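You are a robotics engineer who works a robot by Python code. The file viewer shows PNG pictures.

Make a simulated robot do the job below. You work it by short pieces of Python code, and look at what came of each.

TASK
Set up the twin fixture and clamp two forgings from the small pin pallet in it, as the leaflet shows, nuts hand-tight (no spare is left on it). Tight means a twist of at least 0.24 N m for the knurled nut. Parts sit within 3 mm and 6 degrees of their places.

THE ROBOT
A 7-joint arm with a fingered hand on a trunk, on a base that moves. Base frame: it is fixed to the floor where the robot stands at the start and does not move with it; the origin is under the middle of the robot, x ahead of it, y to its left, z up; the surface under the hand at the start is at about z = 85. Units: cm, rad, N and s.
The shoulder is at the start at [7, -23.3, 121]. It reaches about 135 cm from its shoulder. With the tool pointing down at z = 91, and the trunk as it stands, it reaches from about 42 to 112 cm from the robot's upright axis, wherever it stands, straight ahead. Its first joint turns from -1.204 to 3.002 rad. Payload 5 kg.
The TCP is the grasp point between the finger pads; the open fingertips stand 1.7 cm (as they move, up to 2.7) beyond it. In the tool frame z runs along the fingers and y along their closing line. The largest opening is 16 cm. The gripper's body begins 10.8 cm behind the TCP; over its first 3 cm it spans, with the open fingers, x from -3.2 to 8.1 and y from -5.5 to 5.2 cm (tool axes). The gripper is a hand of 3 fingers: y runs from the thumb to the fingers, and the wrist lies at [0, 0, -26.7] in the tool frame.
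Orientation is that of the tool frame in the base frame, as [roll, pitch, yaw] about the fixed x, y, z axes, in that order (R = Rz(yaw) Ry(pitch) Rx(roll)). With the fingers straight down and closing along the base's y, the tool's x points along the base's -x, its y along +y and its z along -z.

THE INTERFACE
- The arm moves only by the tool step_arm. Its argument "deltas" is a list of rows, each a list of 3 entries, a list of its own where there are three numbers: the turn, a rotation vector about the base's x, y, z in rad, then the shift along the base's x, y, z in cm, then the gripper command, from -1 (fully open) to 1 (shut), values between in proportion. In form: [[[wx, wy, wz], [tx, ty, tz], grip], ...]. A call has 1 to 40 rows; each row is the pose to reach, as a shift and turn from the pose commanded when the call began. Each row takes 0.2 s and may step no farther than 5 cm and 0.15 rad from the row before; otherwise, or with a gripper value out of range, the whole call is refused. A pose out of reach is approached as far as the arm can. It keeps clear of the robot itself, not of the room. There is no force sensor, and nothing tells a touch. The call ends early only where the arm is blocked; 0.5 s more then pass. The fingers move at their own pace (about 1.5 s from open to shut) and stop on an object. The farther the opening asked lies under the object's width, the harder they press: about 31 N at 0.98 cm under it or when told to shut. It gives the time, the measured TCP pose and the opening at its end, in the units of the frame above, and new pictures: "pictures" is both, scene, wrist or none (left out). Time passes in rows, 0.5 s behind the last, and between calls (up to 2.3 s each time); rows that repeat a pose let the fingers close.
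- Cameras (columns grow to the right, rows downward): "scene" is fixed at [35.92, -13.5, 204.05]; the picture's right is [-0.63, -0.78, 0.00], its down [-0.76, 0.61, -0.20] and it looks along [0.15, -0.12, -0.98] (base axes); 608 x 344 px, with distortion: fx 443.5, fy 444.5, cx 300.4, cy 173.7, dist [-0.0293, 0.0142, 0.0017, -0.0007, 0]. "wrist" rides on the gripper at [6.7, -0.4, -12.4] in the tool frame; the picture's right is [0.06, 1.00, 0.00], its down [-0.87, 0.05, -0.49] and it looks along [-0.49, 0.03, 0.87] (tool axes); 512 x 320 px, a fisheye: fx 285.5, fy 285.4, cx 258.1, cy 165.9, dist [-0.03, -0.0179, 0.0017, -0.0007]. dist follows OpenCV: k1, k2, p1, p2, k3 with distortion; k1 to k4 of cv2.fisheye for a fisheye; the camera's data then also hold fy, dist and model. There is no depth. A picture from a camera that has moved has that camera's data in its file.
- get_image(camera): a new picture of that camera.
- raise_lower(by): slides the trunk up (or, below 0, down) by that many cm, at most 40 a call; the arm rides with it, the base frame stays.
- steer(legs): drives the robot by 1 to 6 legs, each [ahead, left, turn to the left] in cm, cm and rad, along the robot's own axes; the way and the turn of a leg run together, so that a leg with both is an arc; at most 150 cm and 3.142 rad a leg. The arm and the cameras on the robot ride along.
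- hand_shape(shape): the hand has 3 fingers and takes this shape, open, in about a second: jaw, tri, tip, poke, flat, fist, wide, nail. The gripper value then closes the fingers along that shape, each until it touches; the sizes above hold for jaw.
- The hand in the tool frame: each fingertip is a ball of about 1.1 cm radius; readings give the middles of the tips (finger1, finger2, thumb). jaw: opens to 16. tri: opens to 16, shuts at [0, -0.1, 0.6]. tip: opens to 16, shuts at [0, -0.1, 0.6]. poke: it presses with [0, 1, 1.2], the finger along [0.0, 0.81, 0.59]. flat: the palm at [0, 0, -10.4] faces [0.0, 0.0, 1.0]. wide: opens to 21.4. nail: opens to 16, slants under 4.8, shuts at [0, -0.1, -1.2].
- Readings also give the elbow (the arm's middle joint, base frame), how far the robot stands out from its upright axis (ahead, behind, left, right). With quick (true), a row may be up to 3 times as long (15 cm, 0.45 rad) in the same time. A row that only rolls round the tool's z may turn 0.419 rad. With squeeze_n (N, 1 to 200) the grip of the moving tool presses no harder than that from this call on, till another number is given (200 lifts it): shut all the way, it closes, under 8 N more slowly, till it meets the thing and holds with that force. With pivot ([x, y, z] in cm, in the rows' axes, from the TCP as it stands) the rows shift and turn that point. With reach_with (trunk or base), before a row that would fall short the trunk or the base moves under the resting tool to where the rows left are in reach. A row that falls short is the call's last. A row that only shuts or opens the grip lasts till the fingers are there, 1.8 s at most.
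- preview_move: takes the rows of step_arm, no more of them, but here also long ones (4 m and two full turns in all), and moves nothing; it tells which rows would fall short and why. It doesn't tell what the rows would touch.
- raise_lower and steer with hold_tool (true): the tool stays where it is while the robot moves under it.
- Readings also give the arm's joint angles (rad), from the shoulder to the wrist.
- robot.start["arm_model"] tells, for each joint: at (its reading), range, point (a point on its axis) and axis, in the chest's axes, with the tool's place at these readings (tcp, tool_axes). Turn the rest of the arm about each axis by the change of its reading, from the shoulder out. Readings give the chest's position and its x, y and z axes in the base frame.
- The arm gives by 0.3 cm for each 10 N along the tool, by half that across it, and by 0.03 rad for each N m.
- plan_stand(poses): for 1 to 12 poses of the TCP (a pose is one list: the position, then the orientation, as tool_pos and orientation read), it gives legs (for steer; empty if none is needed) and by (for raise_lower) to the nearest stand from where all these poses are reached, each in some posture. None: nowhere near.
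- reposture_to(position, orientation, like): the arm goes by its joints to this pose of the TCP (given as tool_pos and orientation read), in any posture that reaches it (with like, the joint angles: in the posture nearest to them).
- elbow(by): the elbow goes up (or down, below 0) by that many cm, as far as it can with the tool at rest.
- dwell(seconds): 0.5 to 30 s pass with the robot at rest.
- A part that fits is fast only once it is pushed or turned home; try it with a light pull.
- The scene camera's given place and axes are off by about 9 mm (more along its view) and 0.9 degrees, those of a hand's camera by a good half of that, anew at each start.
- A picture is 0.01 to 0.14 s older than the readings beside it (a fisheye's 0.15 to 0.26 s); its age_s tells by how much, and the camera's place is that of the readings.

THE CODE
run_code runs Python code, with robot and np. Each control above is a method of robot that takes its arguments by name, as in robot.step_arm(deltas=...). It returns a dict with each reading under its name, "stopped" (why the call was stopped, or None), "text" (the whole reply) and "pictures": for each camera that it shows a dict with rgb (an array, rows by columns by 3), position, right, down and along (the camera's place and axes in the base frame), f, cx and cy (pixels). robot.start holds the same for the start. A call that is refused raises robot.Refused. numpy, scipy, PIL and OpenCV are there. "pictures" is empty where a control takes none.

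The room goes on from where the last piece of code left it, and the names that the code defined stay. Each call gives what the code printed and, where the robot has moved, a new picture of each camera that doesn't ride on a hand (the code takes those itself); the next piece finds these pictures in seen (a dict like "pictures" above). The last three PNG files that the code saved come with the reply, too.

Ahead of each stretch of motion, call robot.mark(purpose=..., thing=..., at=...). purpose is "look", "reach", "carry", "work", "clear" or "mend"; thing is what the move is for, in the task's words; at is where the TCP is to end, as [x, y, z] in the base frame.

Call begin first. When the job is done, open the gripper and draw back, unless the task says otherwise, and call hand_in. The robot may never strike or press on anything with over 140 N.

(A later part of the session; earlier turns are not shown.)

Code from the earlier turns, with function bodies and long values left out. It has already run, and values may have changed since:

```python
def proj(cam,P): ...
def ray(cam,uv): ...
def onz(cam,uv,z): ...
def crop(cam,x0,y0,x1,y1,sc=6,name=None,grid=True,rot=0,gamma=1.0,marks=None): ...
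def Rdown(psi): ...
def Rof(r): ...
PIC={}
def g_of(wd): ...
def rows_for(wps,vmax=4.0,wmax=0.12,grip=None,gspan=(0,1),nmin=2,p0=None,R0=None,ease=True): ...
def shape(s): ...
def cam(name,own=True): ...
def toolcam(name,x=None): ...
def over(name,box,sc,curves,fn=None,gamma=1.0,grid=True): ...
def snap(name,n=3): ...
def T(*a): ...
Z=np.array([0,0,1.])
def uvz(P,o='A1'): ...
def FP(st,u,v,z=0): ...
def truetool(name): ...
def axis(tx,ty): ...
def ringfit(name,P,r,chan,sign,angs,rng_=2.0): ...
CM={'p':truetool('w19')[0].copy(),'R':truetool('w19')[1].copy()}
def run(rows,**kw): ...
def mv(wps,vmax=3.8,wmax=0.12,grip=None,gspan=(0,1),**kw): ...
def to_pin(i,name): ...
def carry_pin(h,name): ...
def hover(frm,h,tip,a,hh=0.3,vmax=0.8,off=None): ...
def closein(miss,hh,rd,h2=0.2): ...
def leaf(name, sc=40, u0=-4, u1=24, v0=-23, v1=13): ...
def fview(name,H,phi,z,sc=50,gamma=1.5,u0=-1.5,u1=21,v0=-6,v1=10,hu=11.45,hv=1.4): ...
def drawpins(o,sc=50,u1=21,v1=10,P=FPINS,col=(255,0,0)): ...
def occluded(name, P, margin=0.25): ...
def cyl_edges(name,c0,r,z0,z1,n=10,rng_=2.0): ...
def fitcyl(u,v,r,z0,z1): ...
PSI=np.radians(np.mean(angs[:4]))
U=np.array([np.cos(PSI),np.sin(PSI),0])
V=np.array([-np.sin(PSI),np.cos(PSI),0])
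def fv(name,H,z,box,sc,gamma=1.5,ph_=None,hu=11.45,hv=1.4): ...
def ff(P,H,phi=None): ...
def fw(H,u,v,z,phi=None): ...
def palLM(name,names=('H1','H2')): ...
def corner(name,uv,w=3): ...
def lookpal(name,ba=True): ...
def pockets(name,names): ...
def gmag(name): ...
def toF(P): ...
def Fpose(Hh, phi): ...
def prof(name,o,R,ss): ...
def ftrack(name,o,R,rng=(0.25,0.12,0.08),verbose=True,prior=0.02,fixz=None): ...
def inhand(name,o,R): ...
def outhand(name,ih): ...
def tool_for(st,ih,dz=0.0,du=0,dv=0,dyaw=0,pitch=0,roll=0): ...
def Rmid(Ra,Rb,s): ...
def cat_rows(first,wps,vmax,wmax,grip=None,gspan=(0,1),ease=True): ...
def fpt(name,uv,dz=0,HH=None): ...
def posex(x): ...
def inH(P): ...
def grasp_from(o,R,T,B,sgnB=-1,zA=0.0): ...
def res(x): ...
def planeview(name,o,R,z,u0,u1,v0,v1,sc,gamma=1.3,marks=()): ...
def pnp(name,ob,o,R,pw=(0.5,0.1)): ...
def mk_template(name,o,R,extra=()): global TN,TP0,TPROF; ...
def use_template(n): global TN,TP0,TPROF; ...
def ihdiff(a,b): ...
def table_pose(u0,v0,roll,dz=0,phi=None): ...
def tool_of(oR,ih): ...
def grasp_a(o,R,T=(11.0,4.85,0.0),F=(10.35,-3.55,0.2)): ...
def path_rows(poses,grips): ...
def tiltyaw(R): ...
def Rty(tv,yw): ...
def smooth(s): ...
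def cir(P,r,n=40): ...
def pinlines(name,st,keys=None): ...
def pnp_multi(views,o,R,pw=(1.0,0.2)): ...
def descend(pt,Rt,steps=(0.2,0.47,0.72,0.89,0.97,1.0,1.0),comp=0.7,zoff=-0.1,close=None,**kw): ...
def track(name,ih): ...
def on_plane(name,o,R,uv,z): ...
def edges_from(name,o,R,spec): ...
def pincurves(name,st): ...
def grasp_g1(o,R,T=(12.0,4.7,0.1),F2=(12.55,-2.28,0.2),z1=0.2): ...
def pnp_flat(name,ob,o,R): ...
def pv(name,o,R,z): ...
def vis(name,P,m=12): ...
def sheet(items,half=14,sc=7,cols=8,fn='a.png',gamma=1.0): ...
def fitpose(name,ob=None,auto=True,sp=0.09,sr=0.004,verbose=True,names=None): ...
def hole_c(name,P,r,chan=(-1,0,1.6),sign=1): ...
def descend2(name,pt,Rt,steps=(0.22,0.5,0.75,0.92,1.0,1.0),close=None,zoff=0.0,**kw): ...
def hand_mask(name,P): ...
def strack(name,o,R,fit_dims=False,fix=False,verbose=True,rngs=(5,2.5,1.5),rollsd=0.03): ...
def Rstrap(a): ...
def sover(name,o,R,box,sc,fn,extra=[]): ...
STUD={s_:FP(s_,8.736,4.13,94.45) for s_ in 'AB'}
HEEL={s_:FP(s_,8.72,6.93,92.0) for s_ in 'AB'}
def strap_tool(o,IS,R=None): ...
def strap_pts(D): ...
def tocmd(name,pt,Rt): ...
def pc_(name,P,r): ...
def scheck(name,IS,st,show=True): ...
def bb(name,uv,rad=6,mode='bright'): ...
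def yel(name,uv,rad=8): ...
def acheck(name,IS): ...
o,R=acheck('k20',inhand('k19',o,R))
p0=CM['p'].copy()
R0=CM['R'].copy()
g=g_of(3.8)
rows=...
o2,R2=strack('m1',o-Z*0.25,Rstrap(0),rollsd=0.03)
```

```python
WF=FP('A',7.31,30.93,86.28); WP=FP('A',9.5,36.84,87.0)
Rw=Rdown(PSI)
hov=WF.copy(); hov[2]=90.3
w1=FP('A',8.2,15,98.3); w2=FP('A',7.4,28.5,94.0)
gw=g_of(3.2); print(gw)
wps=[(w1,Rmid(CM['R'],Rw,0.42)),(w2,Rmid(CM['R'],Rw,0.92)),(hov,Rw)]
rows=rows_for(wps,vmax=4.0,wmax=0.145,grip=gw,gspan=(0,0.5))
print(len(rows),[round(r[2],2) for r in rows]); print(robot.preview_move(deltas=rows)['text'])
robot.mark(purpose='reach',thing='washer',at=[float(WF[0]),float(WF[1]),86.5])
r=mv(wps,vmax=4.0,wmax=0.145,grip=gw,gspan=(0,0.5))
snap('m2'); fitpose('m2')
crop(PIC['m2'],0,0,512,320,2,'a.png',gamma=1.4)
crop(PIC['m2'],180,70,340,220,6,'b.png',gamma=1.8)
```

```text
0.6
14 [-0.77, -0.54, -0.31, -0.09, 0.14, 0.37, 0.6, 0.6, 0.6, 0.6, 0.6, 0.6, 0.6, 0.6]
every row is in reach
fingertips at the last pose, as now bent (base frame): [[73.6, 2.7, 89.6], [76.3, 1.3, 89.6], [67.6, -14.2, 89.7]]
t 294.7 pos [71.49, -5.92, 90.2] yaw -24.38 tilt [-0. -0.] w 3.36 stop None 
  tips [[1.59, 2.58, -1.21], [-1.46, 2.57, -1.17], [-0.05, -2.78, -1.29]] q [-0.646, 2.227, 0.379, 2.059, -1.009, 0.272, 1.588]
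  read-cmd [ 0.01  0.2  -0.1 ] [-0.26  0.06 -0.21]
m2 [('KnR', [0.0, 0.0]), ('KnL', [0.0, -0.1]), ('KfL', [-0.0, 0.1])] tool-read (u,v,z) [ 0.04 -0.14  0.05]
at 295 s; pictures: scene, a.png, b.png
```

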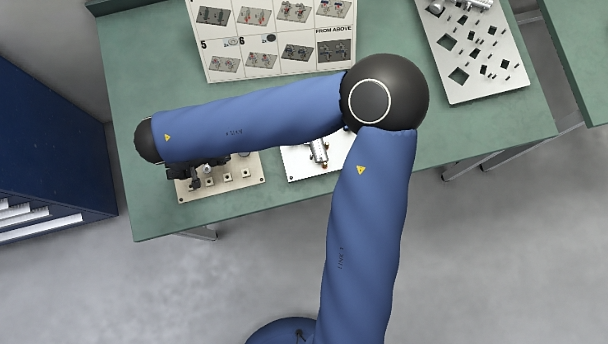

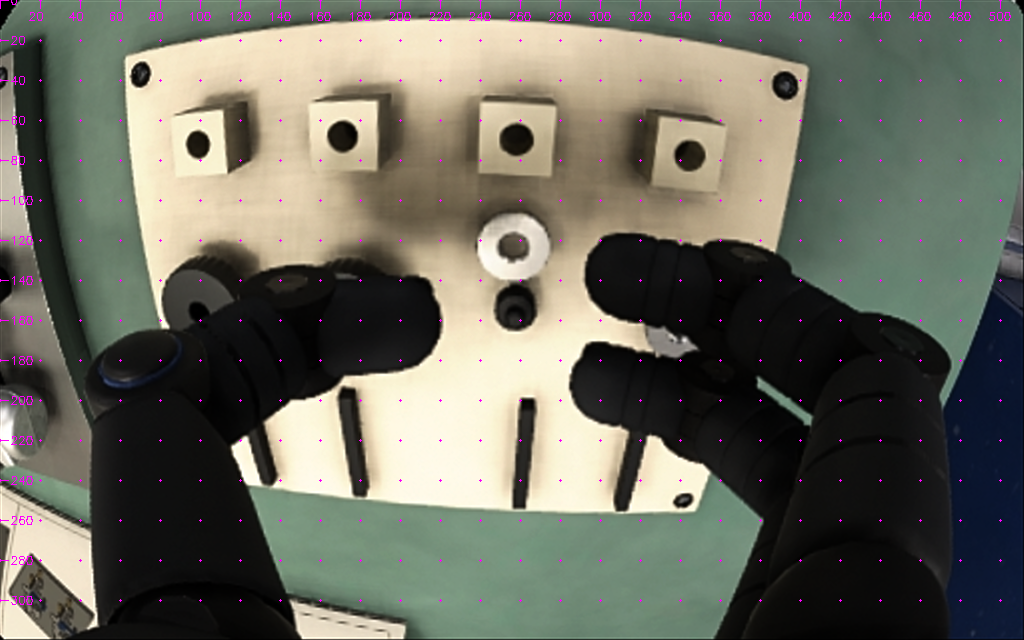

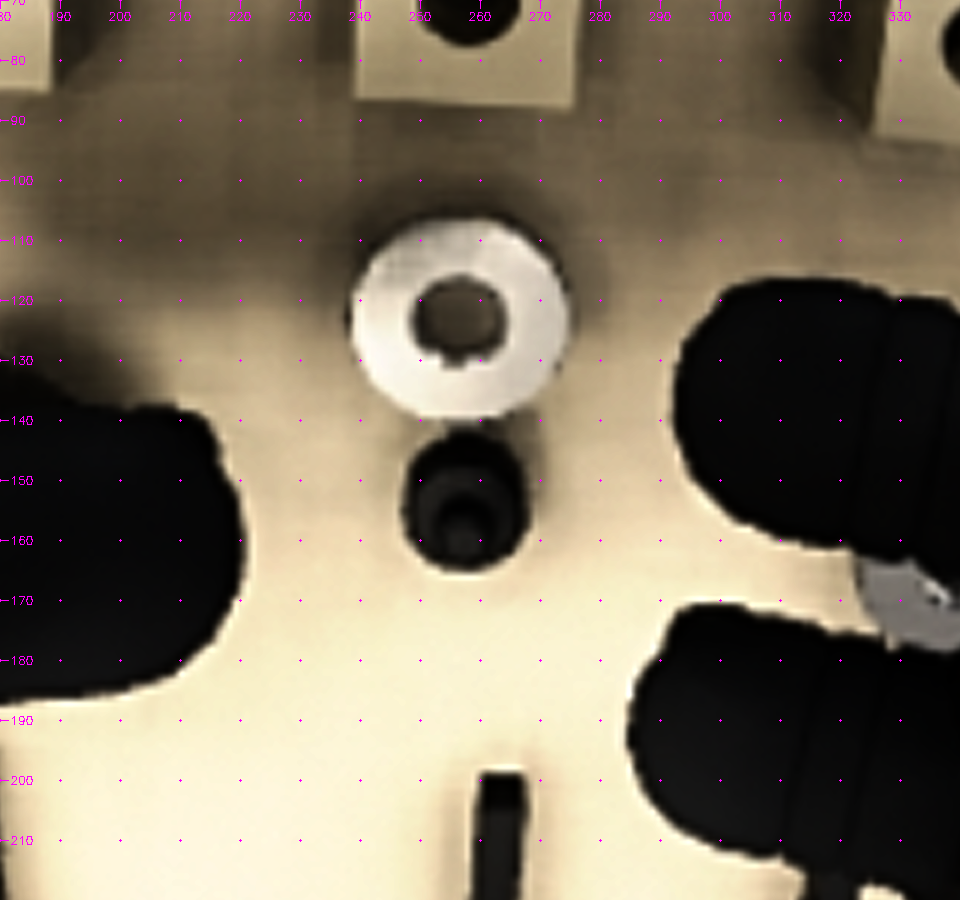

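```python
tc=toolcam() if toolcam.__code__.co_argcount==0 else toolcam('m2')
for nm,uv in dict(th=(213.5,139),f2=(292.5,171.5),f1=(300,118.5)).items():
    print(nm,[np.round(onz(tc,np.array(uv,float),z).ravel(),2).tolist() for z in (-0.6,-0.3,0,0.3)])
cur=[]
for t,rr in zip(PIC['m2']['tips'],(1.03,1.03,1.15)):
    t=np.array(t); d=t-np.array(tc['position']); d/=np.linalg.norm(d)
    a=np.cross(d,[0,1,0]); a/=np.linalg.norm(a); b=np.cross(d,a)
    th=np.linspace(0,2*np.pi,40)
    cur.append((proj(tc,t+rr*(np.outer(np.cos(th),a)+np.outer(np.sin(th),b))),1))
over('m2',np.array([150,100,370,230]),6,cur,'a.png',gamma=2.4)
c=cam('m2')
print(uvz(onz(c,np.array([256.5,123.0]),86.28).ravel()))
P,rr,e=ringfit('m2',onz(c,np.array([256.5,123.0]),86.28).ravel(),1.1,(1,1,1),-1,np.linspace(0,2*np.pi,36,endpoint=False))
print(uvz(P),rr,e)
im=PIC['m2']['rgb']; sub=im[105:225,160:350].astype(float)
sub=np.clip(sub/45,0,1)**0.7*255
from PIL import Image
Image.fromarray(sub.astype(np.uint8)).resize((190*6,120*6),Image.BICUBIC).save('b.png')
```

```text
th [[0.85, -2.09, -0.6], [0.71, -2.13, -0.3], [0.57, -2.17, 0.0], [0.44, -2.22, 0.3]]
f2 [[-0.75, 1.97, -0.6], [-0.92, 2.03, -0.3], [-1.1, 2.08, 0.0], [-1.27, 2.13, 0.3]]
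f1 [[2.16, 2.0, -0.6], [2.06, 2.05, -0.3], [1.95, 2.11, 0.0], [1.85, 2.16, 0.3]]
[ 7.24 30.99 86.28]
[-370.99 -305.37   86.28] 507.3419482360644 []
at 295 s; pictures: a.png, b.png
```

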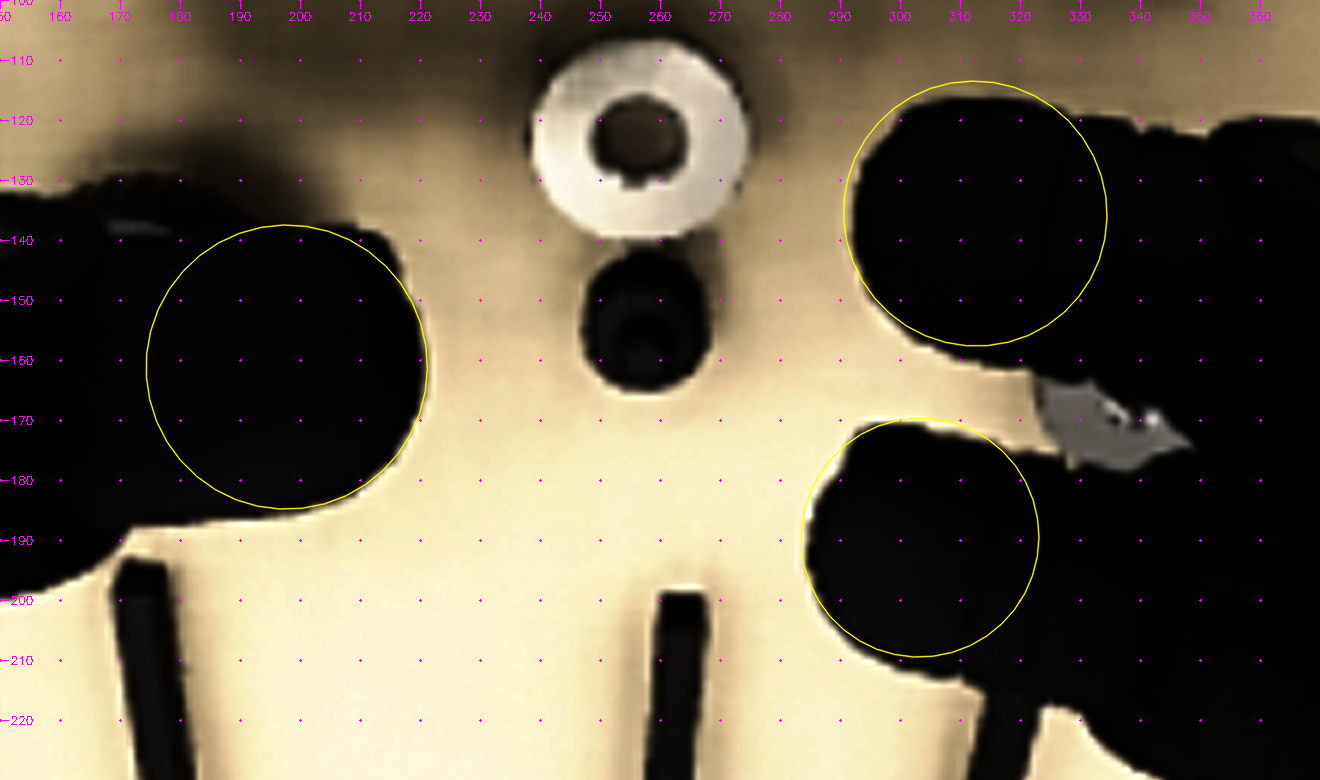

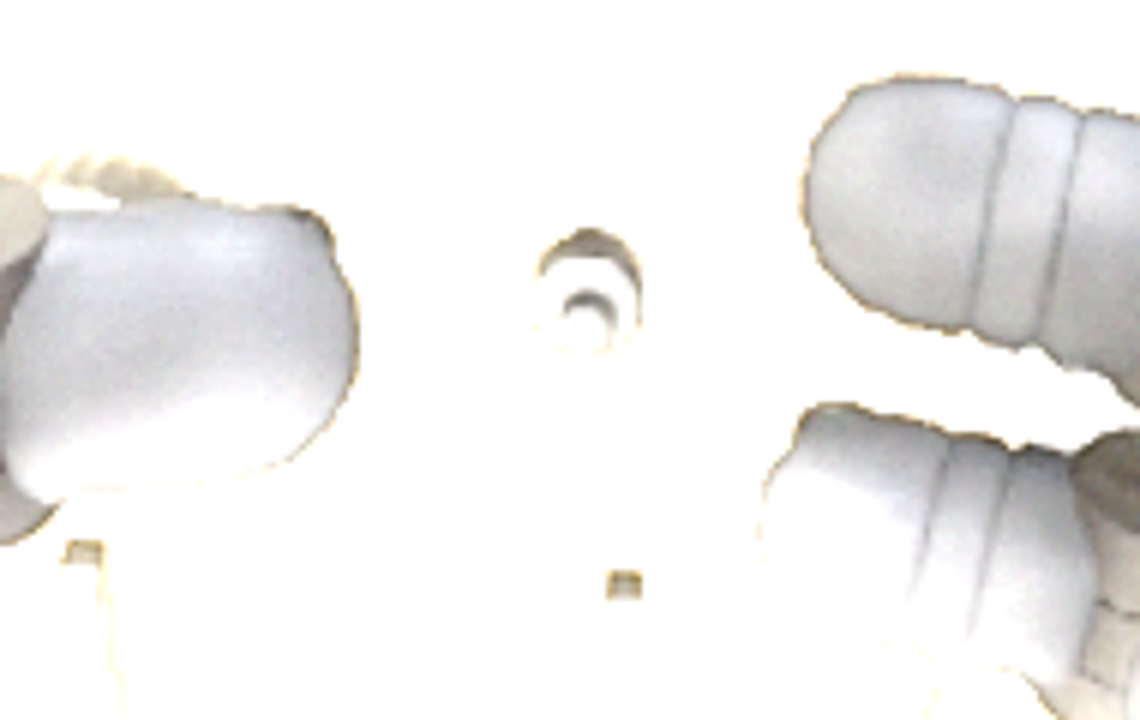

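```python
for nm,a in dict(b3=('m2',(258,69.5),'k10',(437,110),'m1',(284.5,284.7)),b2=('m2',(171,67.7),'k10',(452.7,49),'m1',(288.5,263)),b4=('m2',(344.7,77.5),'m1',(280.3,302.3),'k1',(343.5,277)),
    pin=('m2',(257,158.5),'k10',(367.7,95.5),'m1',(242,282)),w=('m2',(256.5,123),'k10',(390,95.5),'m1',(257.7,277.6),'k1',(325.5,228.5)),nut1=('m2',(99,156),'m1',(242.8,230))).items():
    P,e=T(*a); print(nm,np.round(uvz(P),2),np.round(e,1).tolist())
c=cam('m2')
P,e=T('m2',(258,69.5),'k10',(437,110),'m1',(284.5,284.7)); zb=P[2]
for uv in [(239,86),(275.5,87.5),(240,52),(277,53),(154.5,84),(188.5,84.7),(325.5,92),(358.5,96)]:
    print(uv,np.round(uvz(onz(c,np.array(uv,float),zb).ravel()),2))
for uv in [(247,154),(268.5,154),(257.5,165.5)]: print('post',np.round(uvz(onz(c,np.array(uv,float),86.6).ravel()),2))
for uv in [(238.3,123),(274.8,123),(256.5,106.2),(256.5,139.8),(248.7,123),(264.3,123)]: print('w',np.round(uvz(onz(c,np.array(uv,float),86.28).ravel()),2))
def onx(cm,uv,x):
    d=ray(cm,np.array(uv,float)).ravel(); p=np.array(cm['position']); return p+d*(x-p[0])/d[0]
print('thumb knuckle',onx(tc,(143,141.5),1.15),onx(tc,(70,180),1.5),'f1',onx(tc,(372,127),2.55),onx(tc,(447,169),2.7))
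print('jaw knuckle th',onx(tc,(189,143),1.15),onx(tc,(107,173.5),1.5))
```

```text
b3 [ 3.52 30.85 87.53] [[-0.6, 0.3], [0.9, 1.4], [-0.4, -0.6]]
b2 [ 3.55 25.86 87.53] [[0.0, 0.9], [1.1, 1.1], [-0.2, -0.6]]
b4 [ 3.5  35.89 87.59] [[-0.0, 0.2], [0.2, 0.0], [-0.1, -0.0]]
pin [ 9.49 31.17 87.  ] [[0.3, 0.7], [0.5, 0.2], [0.1, -0.3]]
w [ 7.29 30.98 86.23] [[-0.2, 0.5], [1.0, 1.1], [-0.2, -0.3], [-0.1, -0.3]]
nut1 [ 9.48 19.95 87.73] [[0.1, 0.2], [0.1, -0.1]]
(239, 86) [ 4.53 29.86 87.53]
(275.5, 87.5) [ 4.5  31.93 87.53]
(240, 52) [ 2.54 29.83 87.53]
(277, 53) [ 2.48 31.87 87.53]
(154.5, 84) [ 4.47 24.77 87.53]
(188.5, 84.7) [ 4.53 26.9  87.53]
(325.5, 92) [ 4.51 34.87 87.53]
(358.5, 96) [ 4.51 36.95 87.53]
post [ 9.35 30.47 86.6 ]
post [ 9.27 31.9  86.6 ]
post [10.19 31.22 86.6 ]
w [ 7.3  29.82 86.28]
w [ 7.16 32.16 86.28]
w [ 6.1  30.92 86.28]
w [ 8.43 31.05 86.28]
w [ 7.27 30.49 86.28]
w [ 7.21 31.49 86.28]
thumb knuckle [ 1.15 -5.29 -1.84] [ 1.5  -6.8  -5.98] f1 [ 2.55  5.12 -1.94] [ 2.7   6.86 -5.8 ]
jaw knuckle th [ 1.15 -3.04 -1.81] [ 1.5  -5.41 -5.34]
at 295 s; pictures: none, as the robot has not moved
```

```python
def sd_box(P,c,h,top):
    d=np.c_[np.abs(P[:,0]-c[0])-h[0],np.abs(P[:,1]-c[1])-h[1],P[:,2]-top]
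    return np.linalg.norm(np.maximum(d,0),axis=1)+np.minimum(d.max(1),0)
def sd_cyl(P,c,r,top):
    d=np.c_[np.hypot(P[:,0]-c[0],P[:,1]-c[1])-r,P[:,2]-top]
    return np.linalg.norm(np.maximum(d,0),axis=1)+np.minimum(d.max(1),0)
def kit_obs(wpost=True):
    O={f'blk{i}':(sd_box,(3.5,v),(1.03,1.03),87.55) for i,v in enumerate((20.85,25.85,30.87,35.9))}
    O['nut1']=(sd_cyl,(9.48,19.95),1.65,87.73); O['nut2']=(sd_cyl,(9.53,25.56),1.65,87.73)
    for i,c in enumerate(((9.49,31.17),(9.5,36.8))):
        O[f'post{i}']=(sd_cyl,c,0.72,86.62); O[f'pin{i}']=(sd_cyl,c,0.35,87.08)
    if wpost: O['wp']=(sd_cyl,(9.5,36.84),1.17,87.0)
    for i,v in enumerate((32.0,36.5,20.3,24.9)): O[f'rail{i}']=(sd_box,(16.2,v),(2.9,0.3),86.65)
    return O
def nail_spheres(w):
    S=[]
    for x,sg,r in ((1.5,1,1.05),(-1.5,1,1.05),(0,-1,1.17)):
        t=np.array([x,sg*(r+w/2),-1.22]); j=t+[0,sg*2.5,-0.65]; k=np.array([x,sg*(6.0+w*0.25),-5.9])
        for s in np.linspace(0,1,6): S.append(np.r_[t+(j-t)*s,r+0.1*s])
        for dx in (-0.3,0.3): S.append(np.r_[j+[dx,0,0],1.15])
        for s in np.linspace(0.2,1,4): S.append(np.r_[j+(k-j)*s,1.25])
    return np.array(S)
def nclear(wu,wv,dl,w,O,znail=85.85,yoff=0.4,skip=()):
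    S=nail_spheres(w); c,s=np.cos(dl),np.sin(dl)
    x=S[:,0]; y=S[:,1]-yoff
    P=np.c_[wu-x*c-y*s, wv-x*s+y*c, znail-0.1-S[:,2]]
    best=(9,'')
    for k,(f,a,b,t) in O.items():
        if k in skip: continue
        d=(f(P,a,b,t)-S[:,3]).min()
        if d<best[0]: best=(d,k)
    return best
O=kit_obs(True)
print('post washer')
for dd in range(-180,180,15):
    print(dd,[(round(a,2),b) for a,b in (nclear(9.5,36.84,np.radians(dd),w,O,znail=85.9,skip=('wp','post1','pin1')) for w in (1.4,2.4))])
O=kit_obs(False)
res=[]
for wu in np.arange(5.6,12.1,0.2):
  for wv in np.arange(27,39.3,0.25):
    for dd in range(-180,180,6):
        if np.hypot(wu-9.5,wv-31.17)<1.9 or np.hypot(wu-9.5,wv-36.8)<1.9: continue
        a=nclear(wu,wv,np.radians(dd),2.0,O)
        if a[0]<-0.3: continue
        b=nclear(wu,wv,np.radians(dd),0.9,O)
        res.append((min(a[0],b[0]),np.hypot(wu-7.29,wv-30.98),wu,wv,dd,a[1],b[1]))
res=sorted(res,key=lambda r:r[1])
bst=-9
for r_ in res:
    if r_[0]>bst+0.03: bst=r_[0]; print(np.round(r_[:5],2),r_[5:])
```

```text
post washer
-180 [(np.float64(0.64), 'post0'), (np.float64(0.34), 'post0')]
-165 [(np.float64(0.24), 'post0'), (np.float64(-0.18), 'pin0')]
-150 [(np.float64(0.13), 'pin0'), (np.float64(-0.13), 'pin0')]
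-135 [(np.float64(-0.01), 'rail1'), (np.float64(-0.08), 'rail1')]
-120 [(np.float64(-0.23), 'rail1'), (np.float64(-0.34), 'rail1')]
-105 [(np.float64(-0.24), 'blk3'), (np.float64(-0.16), 'blk3')]
-90 [(np.float64(-1.04), 'blk3'), (np.float64(-1.15), 'blk3')]
-75 [(np.float64(-0.89), 'blk3'), (np.float64(-1.15), 'blk3')]
-60 [(np.float64(-0.43), 'blk3'), (np.float64(-0.66), 'blk3')]
-45 [(np.float64(0.31), 'rail1'), (np.float64(0.28), 'rail1')]
-30 [(np.float64(0.81), 'rail1'), (np.float64(0.8), 'rail1')]
-15 [(np.float64(0.02), 'pin0'), (np.float64(-0.13), 'pin0')]
0 [(np.float64(-0.46), 'pin0'), (np.float64(-0.68), 'pin0')]
15 [(np.float64(0.03), 'pin0'), (np.float64(-0.12), 'pin0')]
30 [(np.float64(0.49), 'rail0'), (np.float64(0.22), 'rail0')]
45 [(np.float64(0.34), 'rail0'), (np.float64(0.04), 'rail0')]
60 [(np.float64(-0.35), 'blk3'), (np.float64(-0.53), 'blk3')]
75 [(np.float64(-0.38), 'rail1'), (np.float64(-0.82), 'blk3')]
90 [(np.float64(-0.47), 'rail1'), (np.float64(-0.58), 'rail1')]
105 [(np.float64(-0.21), 'blk3'), (np.float64(-0.69), 'blk3')]
120 [(np.float64(-0.4), 'blk3'), (np.float64(-0.82), 'blk3')]
135 [(np.float64(-0.17), 'blk3'), (np.float64(-0.52), 'blk3')]
150 [(np.float64(0.12), 'pin0'), (np.float64(-0.14), 'pin0')]
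165 [(np.float64(0.24), 'post0'), (np.float64(-0.17), 'pin0')]
[-0.58  0.09  7.2  31.   -6.  ] ('post0', 'post0')
[-0.44  0.28  7.2  31.25 -6.  ] ('nut2', 'post0')
[-0.33  0.4   7.   31.25 -6.  ] ('blk3', 'post0')
[-0.25  0.53  7.2  31.5  -6.  ] ('nut2', 'post0')
[-0.15  0.6   7.   31.5  -6.  ] ('blk3', 'post0')
[ -0.05   1.55   7.6   32.5  -24.  ] ('pin1', 'post0')
[   0.08    3.75   10.6    32.75 -102.  ] ('rail0', 'rail0')
[  0.17   4.03  10.8   29.   -90.  ] ('blk2', 'rail0')
[  0.21   4.16  10.8   28.75 -90.  ] ('blk2', 'nut2')
[  0.35   4.33  11.    28.75 -90.  ] ('rail0', 'rail0')
[ 0.42  6.33  6.4  37.25  0.  ] ('blk2', 'blk3')
[ 0.52  6.53  7.   37.5   6.  ] ('post0', 'post1')
[ 0.6   6.54  6.8  37.5   6.  ] ('post0', 'blk3')
[ 0.67  6.78  7.   37.75  6.  ] ('post0', 'post1')
[ 0.83  6.79  6.8  37.75  6.  ] ('post0', 'blk3')
[ 0.86  7.05  6.6  38.    0.  ] ('blk3', 'blk3')
[ 0.95  7.05  6.6  38.    6.  ] ('post1', 'post1')
at 295 s; pictures: none, as the robot has not moved
```

```python
dl=np.radians(-30); Rw=Rdown(PSI+dl)
pt=WP-Rw[:,1]*0.36; pt[2]=88.0
robot.mark(purpose='reach',thing='washer',at=[float(pt[0]),float(pt[1]),85.8])
r=mv([(pt+Z*1.2-V*1.2-U*0.5,Rmid(CM['R'],Rw,0.8)),(pt,Rw)],vmax=2.0,wmax=0.13,grip=g_of(2.7))
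snap('m3'); fitpose('m3')
crop(PIC['m3'],0,0,512,320,2,'a.png',gamma=1.4)
over('m3',np.array([190,90,330,210]),7,[pc_('m3',WP,1.15),pc_('m3',WP,0.48)],'b.png',gamma=1.5)
```

```text
t 296.7 pos [75.63, -1.62, 87.89] yaw -54.35 tilt [ 0.   -0.01] w 2.83 stop None 
  tips [[1.5, 2.36, -1.2], [-1.52, 2.35, -1.16], [-0.02, -2.42, -1.32]] q [-0.792, 2.293, 0.483, 1.97, -0.984, 0.269, 2.142]
  read-cmd [ 0.02  0.22 -0.11] [-0.38 -0.16 -0.17]
m3 [('KnR', [-0.0, 0.0])] tool-read (u,v,z) [ 0.01 -0.06  0.05]
at 297 s; pictures: scene, a.png, b.png
```

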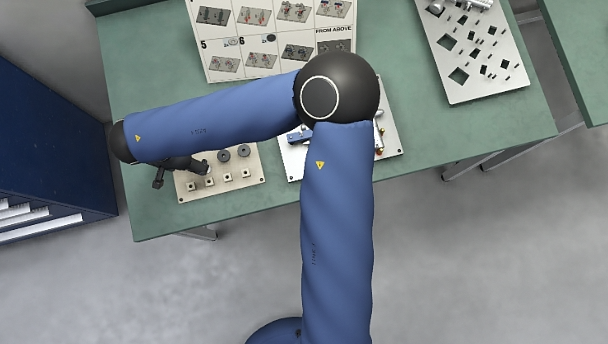

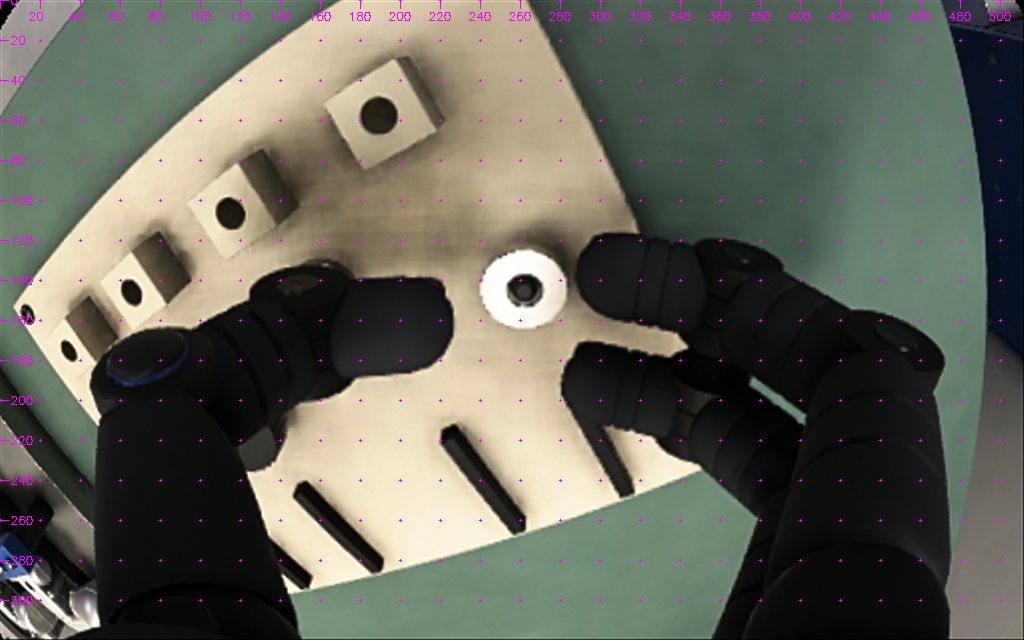

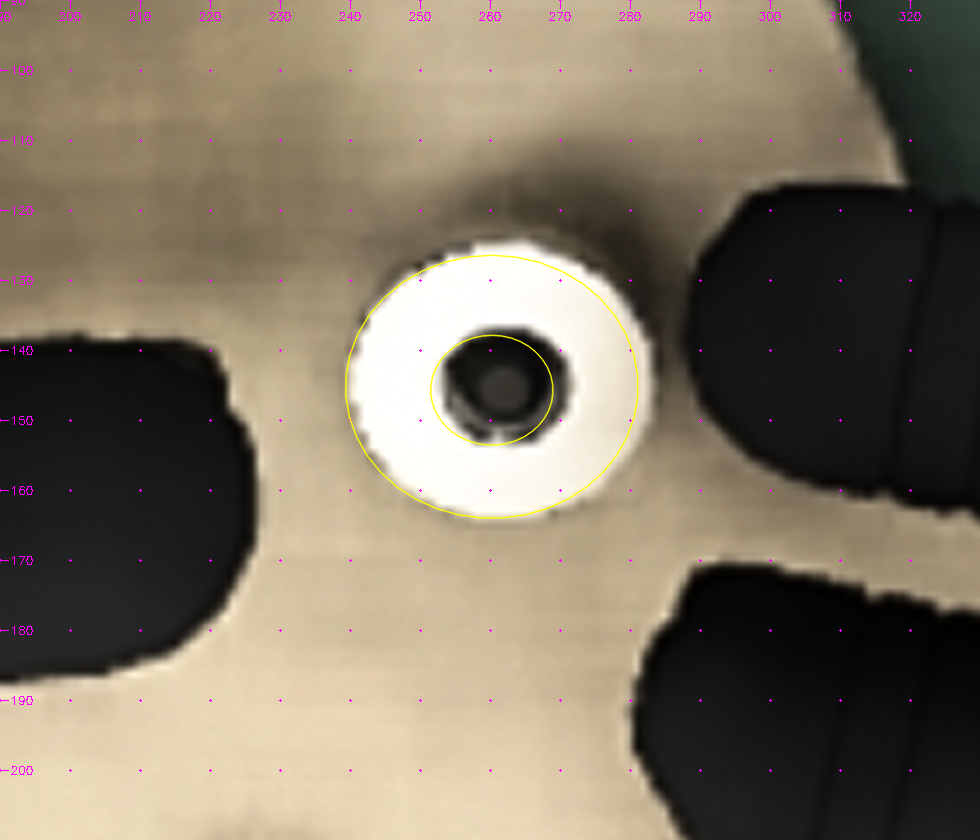

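```python
from scipy.optimize import least_squares
from scipy.ndimage import map_coordinates
WD={'ro':1.19,'ri':0.48}
def basis(n):
    n=n/np.linalg.norm(n); a=np.cross(V,n); a/=np.linalg.norm(a); return a,np.cross(n,a),n
def dtrack(name,P,radii,n=None,fixz=False,fitr=False,tiltsd=0.02,signs=(-1,1),rngs=(5,2.5,1.5),mask=True,verbose=True,minc=12,ang=None):
    c=cam(name); im=PIC[name]['rgb'].astype(float).mean(2)
    P=np.array(P,float); n=np.array([0,0,1.]) if n is None else np.array(n,float); n0=n.copy(); radii=list(radii)
    tcm=toolcam() if toolcam.__code__.co_argcount==0 else toolcam(name)
    th=np.linspace(0,2*np.pi,60,endpoint=False)
    for rg in rngs:
        a,b,n=basis(n); E=[]
        for i,(r_,sg) in enumerate(zip(radii,signs)):
            pts=P+r_*(np.outer(np.cos(th),a)+np.outer(np.sin(th),b))
            q=proj(c,pts); q2=proj(c,P+(pts-P)*1.02); t=np.roll(q,-1,0)-np.roll(q,1,0)
            nn=np.c_[t[:,1],-t[:,0]]; nn/=np.linalg.norm(nn,axis=1)[:,None]; nn*=np.sign(((q2-q)*nn).sum(1))[:,None]
            s=np.arange(-rg-1,rg+1.01,0.25)
            for k in range(len(th)):
                if ang is not None and not ang(i,np.degrees(np.arctan2(nn[k,1],nn[k,0]))): continue
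                xy=q[k]+np.outer(s,nn[k]); v=map_coordinates(im,[xy[:,1],xy[:,0]],order=3,prefilter=False,mode='nearest')
                g=(v[8:]-v[:-8])*(sg if sg else 1); ss=s[4:-4]
                if not sg: g=np.abs(g)
                j=g.argmax()
                if g[j]<minc or j==0 or j==len(g)-1: continue
                d=0.5*(g[j-1]-g[j+1])/(g[j-1]-2*g[j]+g[j+1]-1e-9)
                E.append((i,th[k],q[k]+nn[k]*(ss[j]+0.25*d),nn[k]))
        I=np.array([e[0] for e in E]); TH=np.array([e[1] for e in E]); Q=np.array([e[2] for e in E]); N=np.array([e[3] for e in E])
        def unpack(x):
            nn_=n+x[3]*a+x[4]*b; nn_/=np.linalg.norm(nn_)
            return P+x[:3]*[1,1,0 if fixz else 1],nn_,np.array(radii)+(x[5:5+len(radii)] if fitr else 0)
        def f(x):
            Pp,nn_,rr=unpack(x); a2=a-nn_*(a@nn_); a2/=np.linalg.norm(a2); b2=np.cross(nn_,a2)
            q=proj(c,Pp+rr[I][:,None]*(np.outer(np.cos(TH),a2)+np.outer(np.sin(TH),b2)))
            return np.r_[((q-Q)*N).sum(1)/0.3,(nn_-n0)/tiltsd,x*1e-3]
        sol=least_squares(f,np.zeros(5+len(radii)),loss='cauchy',f_scale=1.5)
        P,n,rr=unpack(sol.x); radii=list(rr)
    e=sol.fun[:len(I)]*0.3
    if verbose: print(name,'n',np.bincount(I),'mad',round(float(np.median(np.abs(e))),2),'uvz',np.round(uvz(P),3),'tilt',np.round(np.degrees([n@U,n@V]),1),'r',np.round(radii,3))
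    return P,n,radii
def ring3(P,n,r):
    a,b,n=basis(n); th=np.linspace(0,2*np.pi,48); return P+r*(np.outer(np.cos(th),a)+np.outer(np.sin(th),b))
def dover(name,P,n,radii,box,sc,fn,extra=[],gamma=1.3):
    over(name,np.array(box),sc,[(proj(cam(name),ring3(P,n,r_)),1) for r_ in radii]+extra,fn,gamma=gamma)
def intool(name,P):
    p,Rr=truetool(name); return Rr.T@(P-p)
P,n,rr=dtrack('m3',WP,(1.19,0.48),fixz=True,fitr=True,tiltsd=0.001)
Pf,nf,rf=dtrack('m2',FP('A',7.29,30.98,86.25),(1.19,0.48),fixz=True,fitr=True,tiltsd=0.001)
print(intool('m3',P))
dover('m3',P,n,rr,[225,110,300,180],10,'a.png')
```

```text
m3 n [60 59] mad 0.17 uvz [ 9.52 36.94 87.  ] tilt [0. 0.] r [1.18 0.51]
m2 n [60 60] mad 0.15 uvz [ 7.29 30.99 86.25] tilt [-0.  0.] r [1.17 0.51]
[-0.08  0.37  0.94]
at 297 s; pictures: a.png
```

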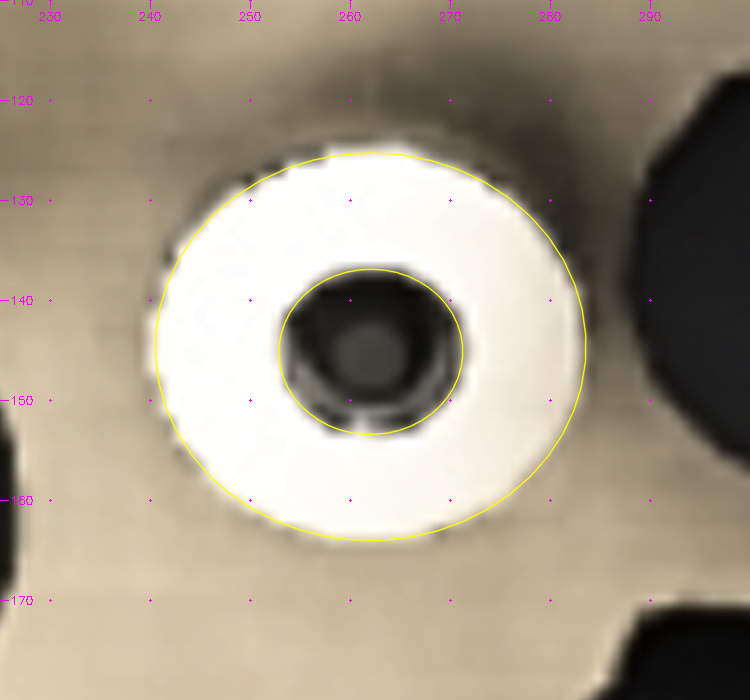

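```python
WD={'ro':1.18,'ri':0.51}
WP=P.copy()
pt=WP-Rw[:,1]*0.37; pt[2]=85.72
pc,Rc=tocmd('m3',pt,Rw)
p0=CM['p'].copy(); R0=CM['R'].copy(); g=g_of(2.7)
ss=[0.3,0.6,0.85,1.0,1.0]
poses=[(np.r_[p0[:2]+(pc-p0)[:2]*min(1,s*1.6),p0[2]+(pc-p0)[2]*s],Rmid(R0,Rc,min(1,s*1.6))) for s in ss]+[(pc,Rc),(pc,Rc)]
r=run(path_rows(poses,[g]*5+[1,1]),squeeze_n=8)
snap('m4'); fitpose('m4')
P4,n4,_=dtrack('m4',WP,(1.18,0.51),tiltsd=0.03); print(intool('m4',P4))
dover('m4',P4,n4,(1.18,0.51),[190,100,330,220],7,'a.png',gamma=1.6)
```

```text
t 299.1 pos [75.79, -1.89, 85.72] yaw -54.29 tilt [0. 0.] w 1.38 stop None 
  tips [[1.51, 1.73, -1.16], [-1.51, 1.53, -1.23], [-0.05, -2.02, -1.38]] q [-0.826, 2.286, 0.48, 1.962, -0.956, 0.25, 2.133]
  read-cmd [ 0.13  0.02 -0.06] [-0.31 -0.28 -0.26]
m4 [] tool-read (u,v,z) [-0.  0.  0.]
m4 n [53 53] mad 0.18 uvz [ 9.52 36.72 86.97] tilt [-1.1  0.4] r [1.18 0.51]
[ 0.08  0.15 -1.25]
at 299 s; pictures: scene, a.png
```

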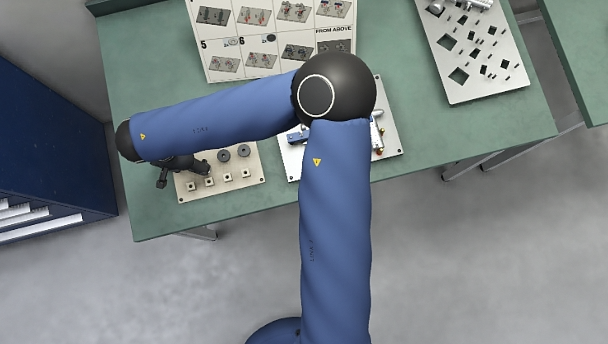

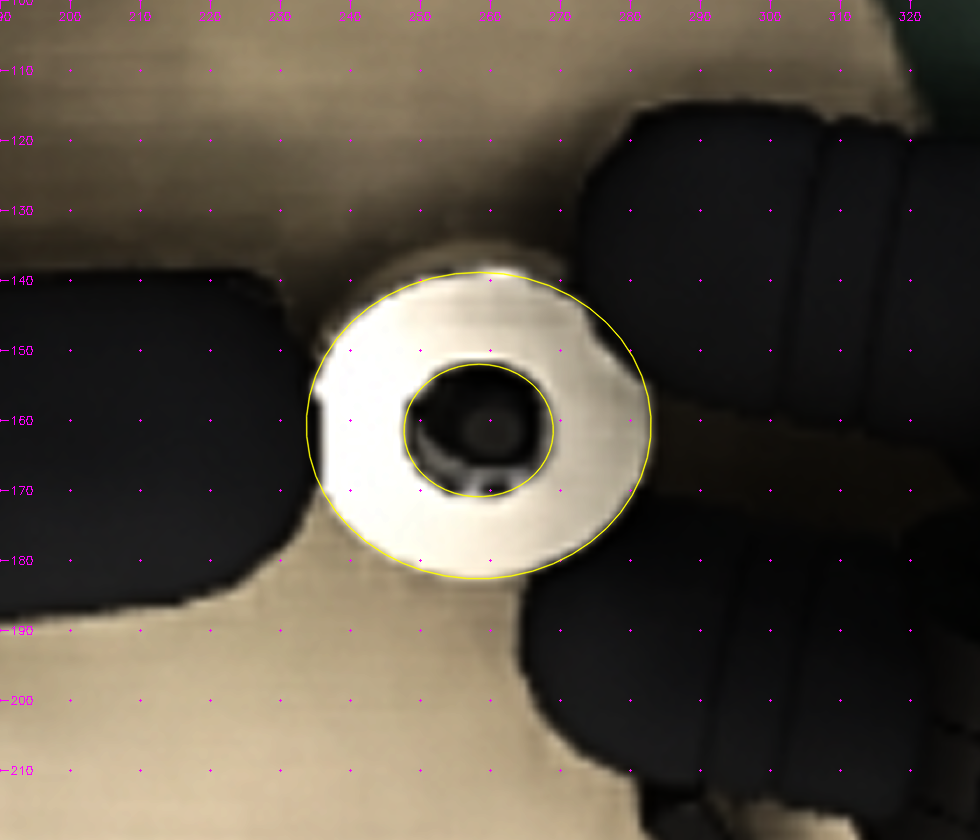

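```python
robot.mark(purpose='carry',thing='washer',at=[float(STUD['B'][0]),float(STUD['B'][1]),94.0])
p0=CM['p'].copy(); R0=CM['R'].copy()
r=run(path_rows([(p0+Z*z,R0) for z in (0.5,1.3,2.1,2.9)],[1]*4))
snap('m5'); fitpose('m5')
p,Rr=truetool('m5')
P5,n5,_=dtrack('m5',p+Rr@np.array([0.08,0.15,-1.25]),(1.18,0.51),tiltsd=0.03,signs=(0,0)); print(intool('m5',P5))
dover('m5',P5,n5,(1.18,0.51),[190,100,330,220],7,'a.png',gamma=1.6)
```

```text
t 300.3 pos [75.69, -1.91, 88.74] yaw -54.47 tilt [0.01 0.01] w 1.12 stop None 
  tips [[1.51, 1.62, -1.08], [-1.5, 1.44, -1.19], [0.05, -1.89, -1.37]] q [-0.775, 2.286, 0.48, 1.969, -0.986, 0.284, 2.133]
  read-cmd [0.03 0.   0.06] [-0.21 -0.42 -0.44]
m5 [('KnR', [0.0, -0.0])] tool-read (u,v,z) [ 0.02  0.13 -0.09]
m5 n [38 60] mad 0.24 uvz [ 9.29 36.92 90.26] tilt [1.2 1.8] r [1.18 0.51]
[ 0.29  0.2  -1.61]
at 300 s; pictures: scene, a.png
```

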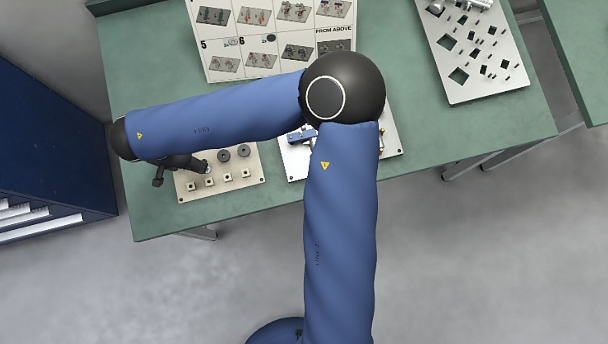

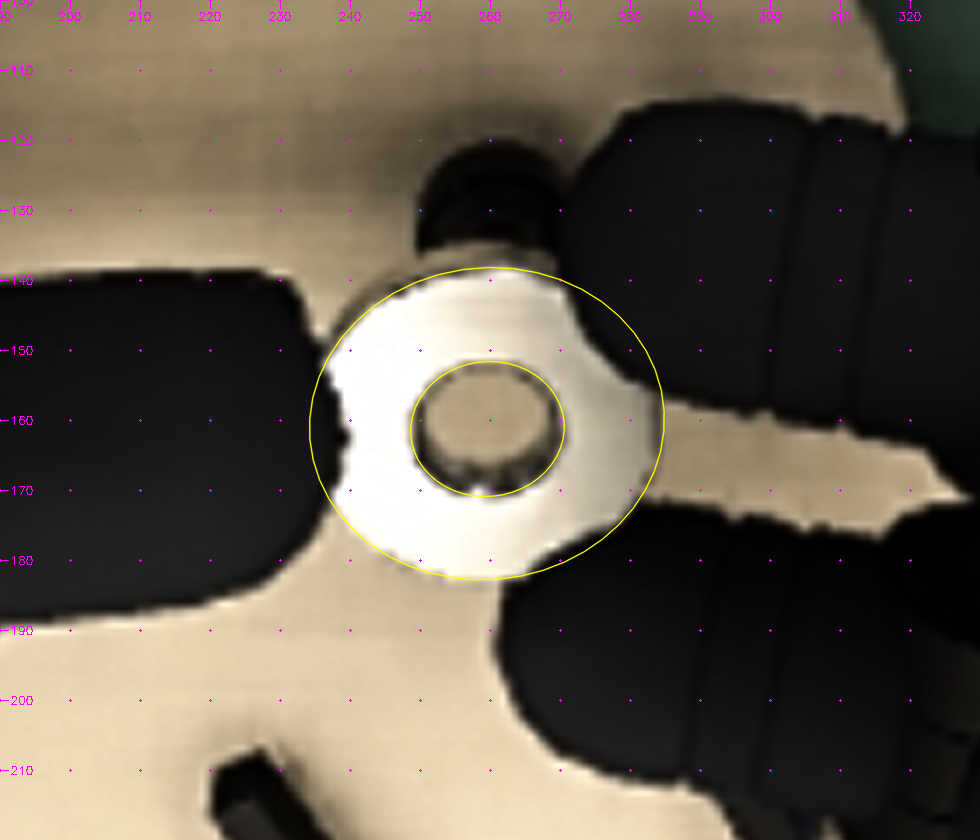

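```python
def wang(i,a): return True if i==1 else (-140<a<-80 or -5<a<15 or 85<a<135)
P5,n5,_=dtrack('m5',p+Rr@np.array([0.08,0.2,-1.25]),(1.18,0.51),tiltsd=0.01,ang=wang); IW=intool('m5',P5); print(IW)
IW=np.array([0.09,0.2,-1.26])
Rp=Rdown(PSI)
pt=STUD['B']+Z*(0.4+0.55)-Rp@IW
print(pt)
w1=FP('A',9.3,30,93.5); w2=FP('A',9,13,97.0); w3=FP('A',8.8,0,97.0); w4=pt+V*3+Z*1.3
wps=[(w1,Rmid(CM['R'],Rp,0.25)),(w2,Rmid(CM['R'],Rp,0.7)),(w3,Rp),(w4,Rp),(pt,Rp)]
rows=rows_for(wps,vmax=4.0,wmax=0.1); print(len(rows),robot.preview_move(deltas=rows)['text'])
```

```text
m5 n [20 58] mad 0.18 uvz [ 9.27 36.94 90.31] tilt [0.2 0.3] r [1.18 0.51]
[ 0.31  0.2  -1.66]
[ 55.59 -45.27  94.14]
15 every row is in reach
fingertips at the last pose, as now bent (base frame): [[54.8, -43.2, 95.2], [57.5, -44.6, 95.3], [54.8, -47.0, 95.4]]
at 300 s; pictures: scene
```

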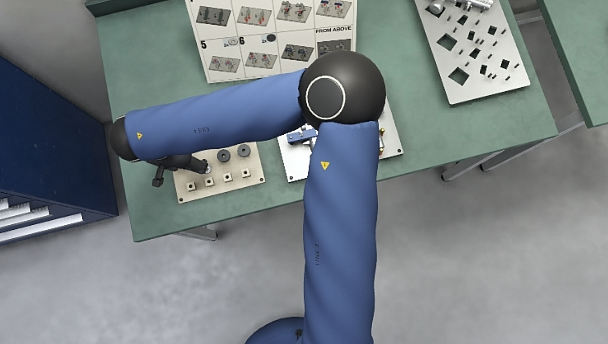

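```python
wps=[(w1,Rmid(CM['R'],Rp,0.25)),(w2,Rmid(CM['R'],Rp,0.7)),(w3,Rp),(pt+V*2+Z*2.2,Rp),(pt+Z*1.2,Rp),(pt,Rp)]
rows=rows_for(wps,vmax=4.0,wmax=0.1)
print([np.round(uvz(CM['p']+np.array(r_[1])),1).tolist() for r_ in rows])
```

```text
[[9.4, 35.4, 89.7], [9.3, 33.0, 91.7], [9.3, 29.5, 93.6], [9.2, 25.8, 94.8], [9.1, 22.0, 95.8], [9.1, 18.1, 96.6], [9.0, 14.2, 96.9], [8.9, 10.3, 96.9], [8.8, 6.3, 96.9], [8.8, 2.4, 96.9], [8.8, -1.5, 96.9], [8.8, -5.5, 96.7], [8.8, -9.4, 96.3], [8.8, -11.3, 95.1], [8.8, -11.3, 94.1]]
at 300 s; pictures: none, as the robot has not moved
```

```python
poses=[(CM['p']+np.array(r_[1]),Rof(np.array(r_[0]))@CM['R'] if False else None) for r_ in rows]
from scipy.spatial.transform import Rotation as Rot
poses=[(CM['p']+np.array(r_[1]),Rot.from_rotvec(r_[0]).as_matrix()@CM['R']) for r_ in rows]
poses=poses[:-2]+[(pt+V*0.4+Z*1.5,Rp),(pt+Z*0.7,Rp),(pt+Z*0.15,Rp),(pt,Rp)]
r=run(path_rows(poses,[1]*len(poses)))
def wcheck(name,st,IW,box=(205,105,315,215)):
    snap(name); fitpose(name)
    p,Rr=truetool(name)
    Pw=p+Rr@IW
    P_,n_,_=dtrack(name,Pw,(1.18,0.51),fixz=True,tiltsd=0.01,ang=wang,signs=(0,0),rngs=(3,2,1.5))
    print('in tool',np.round(intool(name,P_),3),'top - stud',np.round(uvz(P_)-uvz(STUD[st]),3))
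    dover(name,P_,n_,(1.18,0.51),box,8,'b.png',extra=[pc_(name,STUD[st],0.3)],gamma=1.0)
    crop(PIC[name],0,0,512,320,2,'a.png',gamma=1.3)
    return P_
Pw=wcheck('m6','B',IW)
```

```text
t 304.1 pos [55.64, -45.11, 94.12] yaw -24.38 tilt [ 0. -0.] w 1.1 stop None 
  tips [[1.53, 1.59, -1.17], [-1.5, 1.44, -1.19], [0.05, -1.89, -1.37]] q [0.363, 2.15, -0.784, 1.957, -1.038, 0.363, 0.845]
  read-cmd [ 0.05  0.16 -0.02] [-0.02 -0.12 -0.21]
m6 [('FfR', [-0.0, 0.0]), ('FnL', [0.0, -0.0]), ('KfR', [-0.1, 0.0])] tool-read (u,v,z) [-0.03 -0.07  0.07]
m6 n [19 41] mad 0.2 uvz [  8.78 -10.96  95.45] tilt [0.1 0.3] r [1.18 0.51]
in tool [ 0.02  0.23 -1.26] top - stud [0.02 0.14 1.  ]
at 304 s; pictures: scene, b.png, a.png
```

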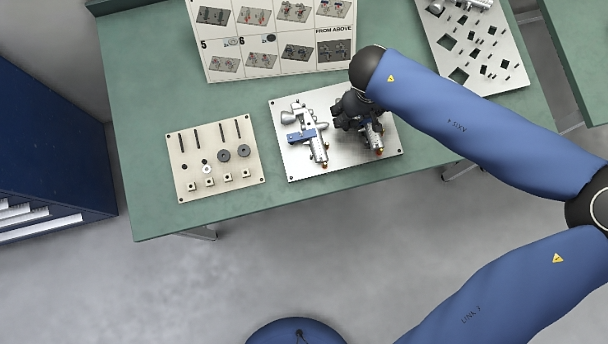

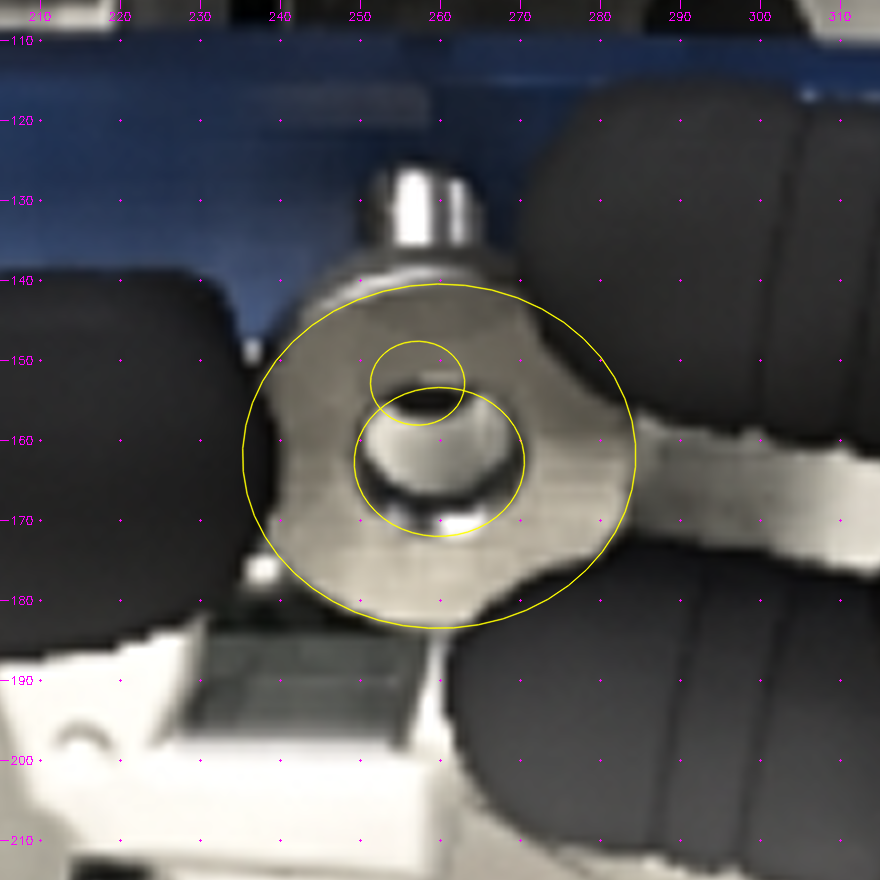

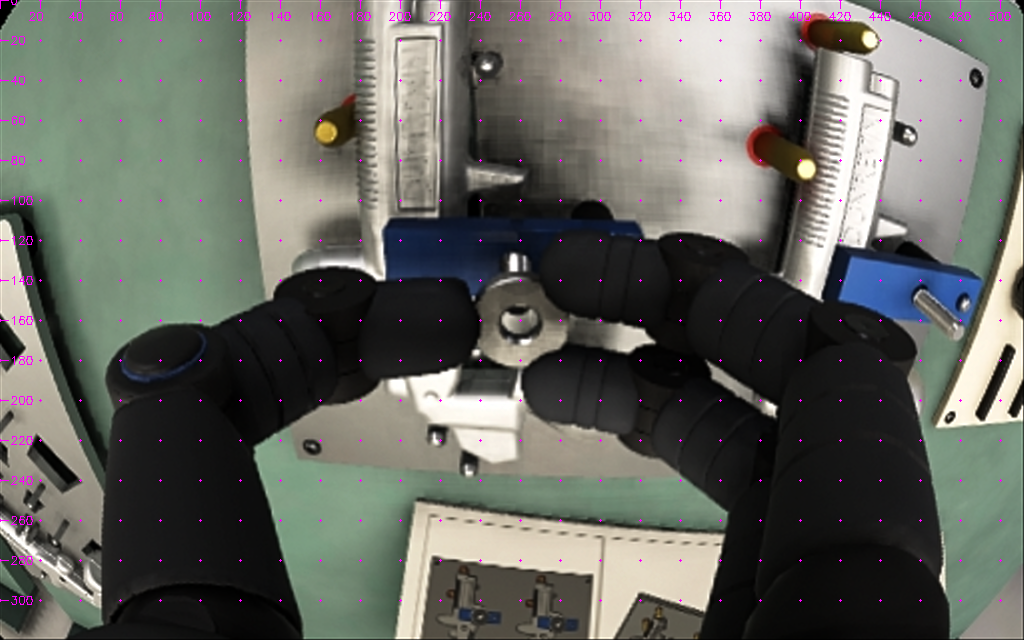

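```python
IW=intool('m6',Pw)
p0=CM['p'].copy(); R0=CM['R'].copy(); d=-V*0.13
r=run(path_rows([(p0+d*1.2-Z*0.15,R0),(p0+d-Z*0.4,R0),(p0+d-Z*0.6,R0),(p0+d-Z*0.8,R0),(p0+d-Z*1.0,R0)],[1]*5))
Pw=wcheck('m7','B',IW)
```

```text
t 305.4 pos [55.35, -45.26, 93.28] yaw -24.38 tilt [ 0. -0.] w 1.1 stop None 
  tips [[1.53, 1.59, -1.17], [-1.45, 1.32, -1.39], [0.05, -1.89, -1.37]] q [0.365, 2.145, -0.798, 1.957, -1.028, 0.353, 0.843]
  read-cmd [-0.19  0.13  0.14] [-0.02 -0.12 -0.21]
m7 [('FfR', [-0.0, 0.0]), ('FnL', [0.0, 0.0]), ('KfR', [-0.0, -0.1])] tool-read (u,v,z) [ 0.07 -0.01  0.11]
m7 n [20 38] mad 0.19 uvz [  8.71 -11.14  94.65] tilt [-2.6  1.6] r [1.18 0.51]
in tool [-0.01  0.25 -1.26] top - stud [-0.05 -0.04  0.2 ]
at 305 s; pictures: scene, b.png, a.png
```

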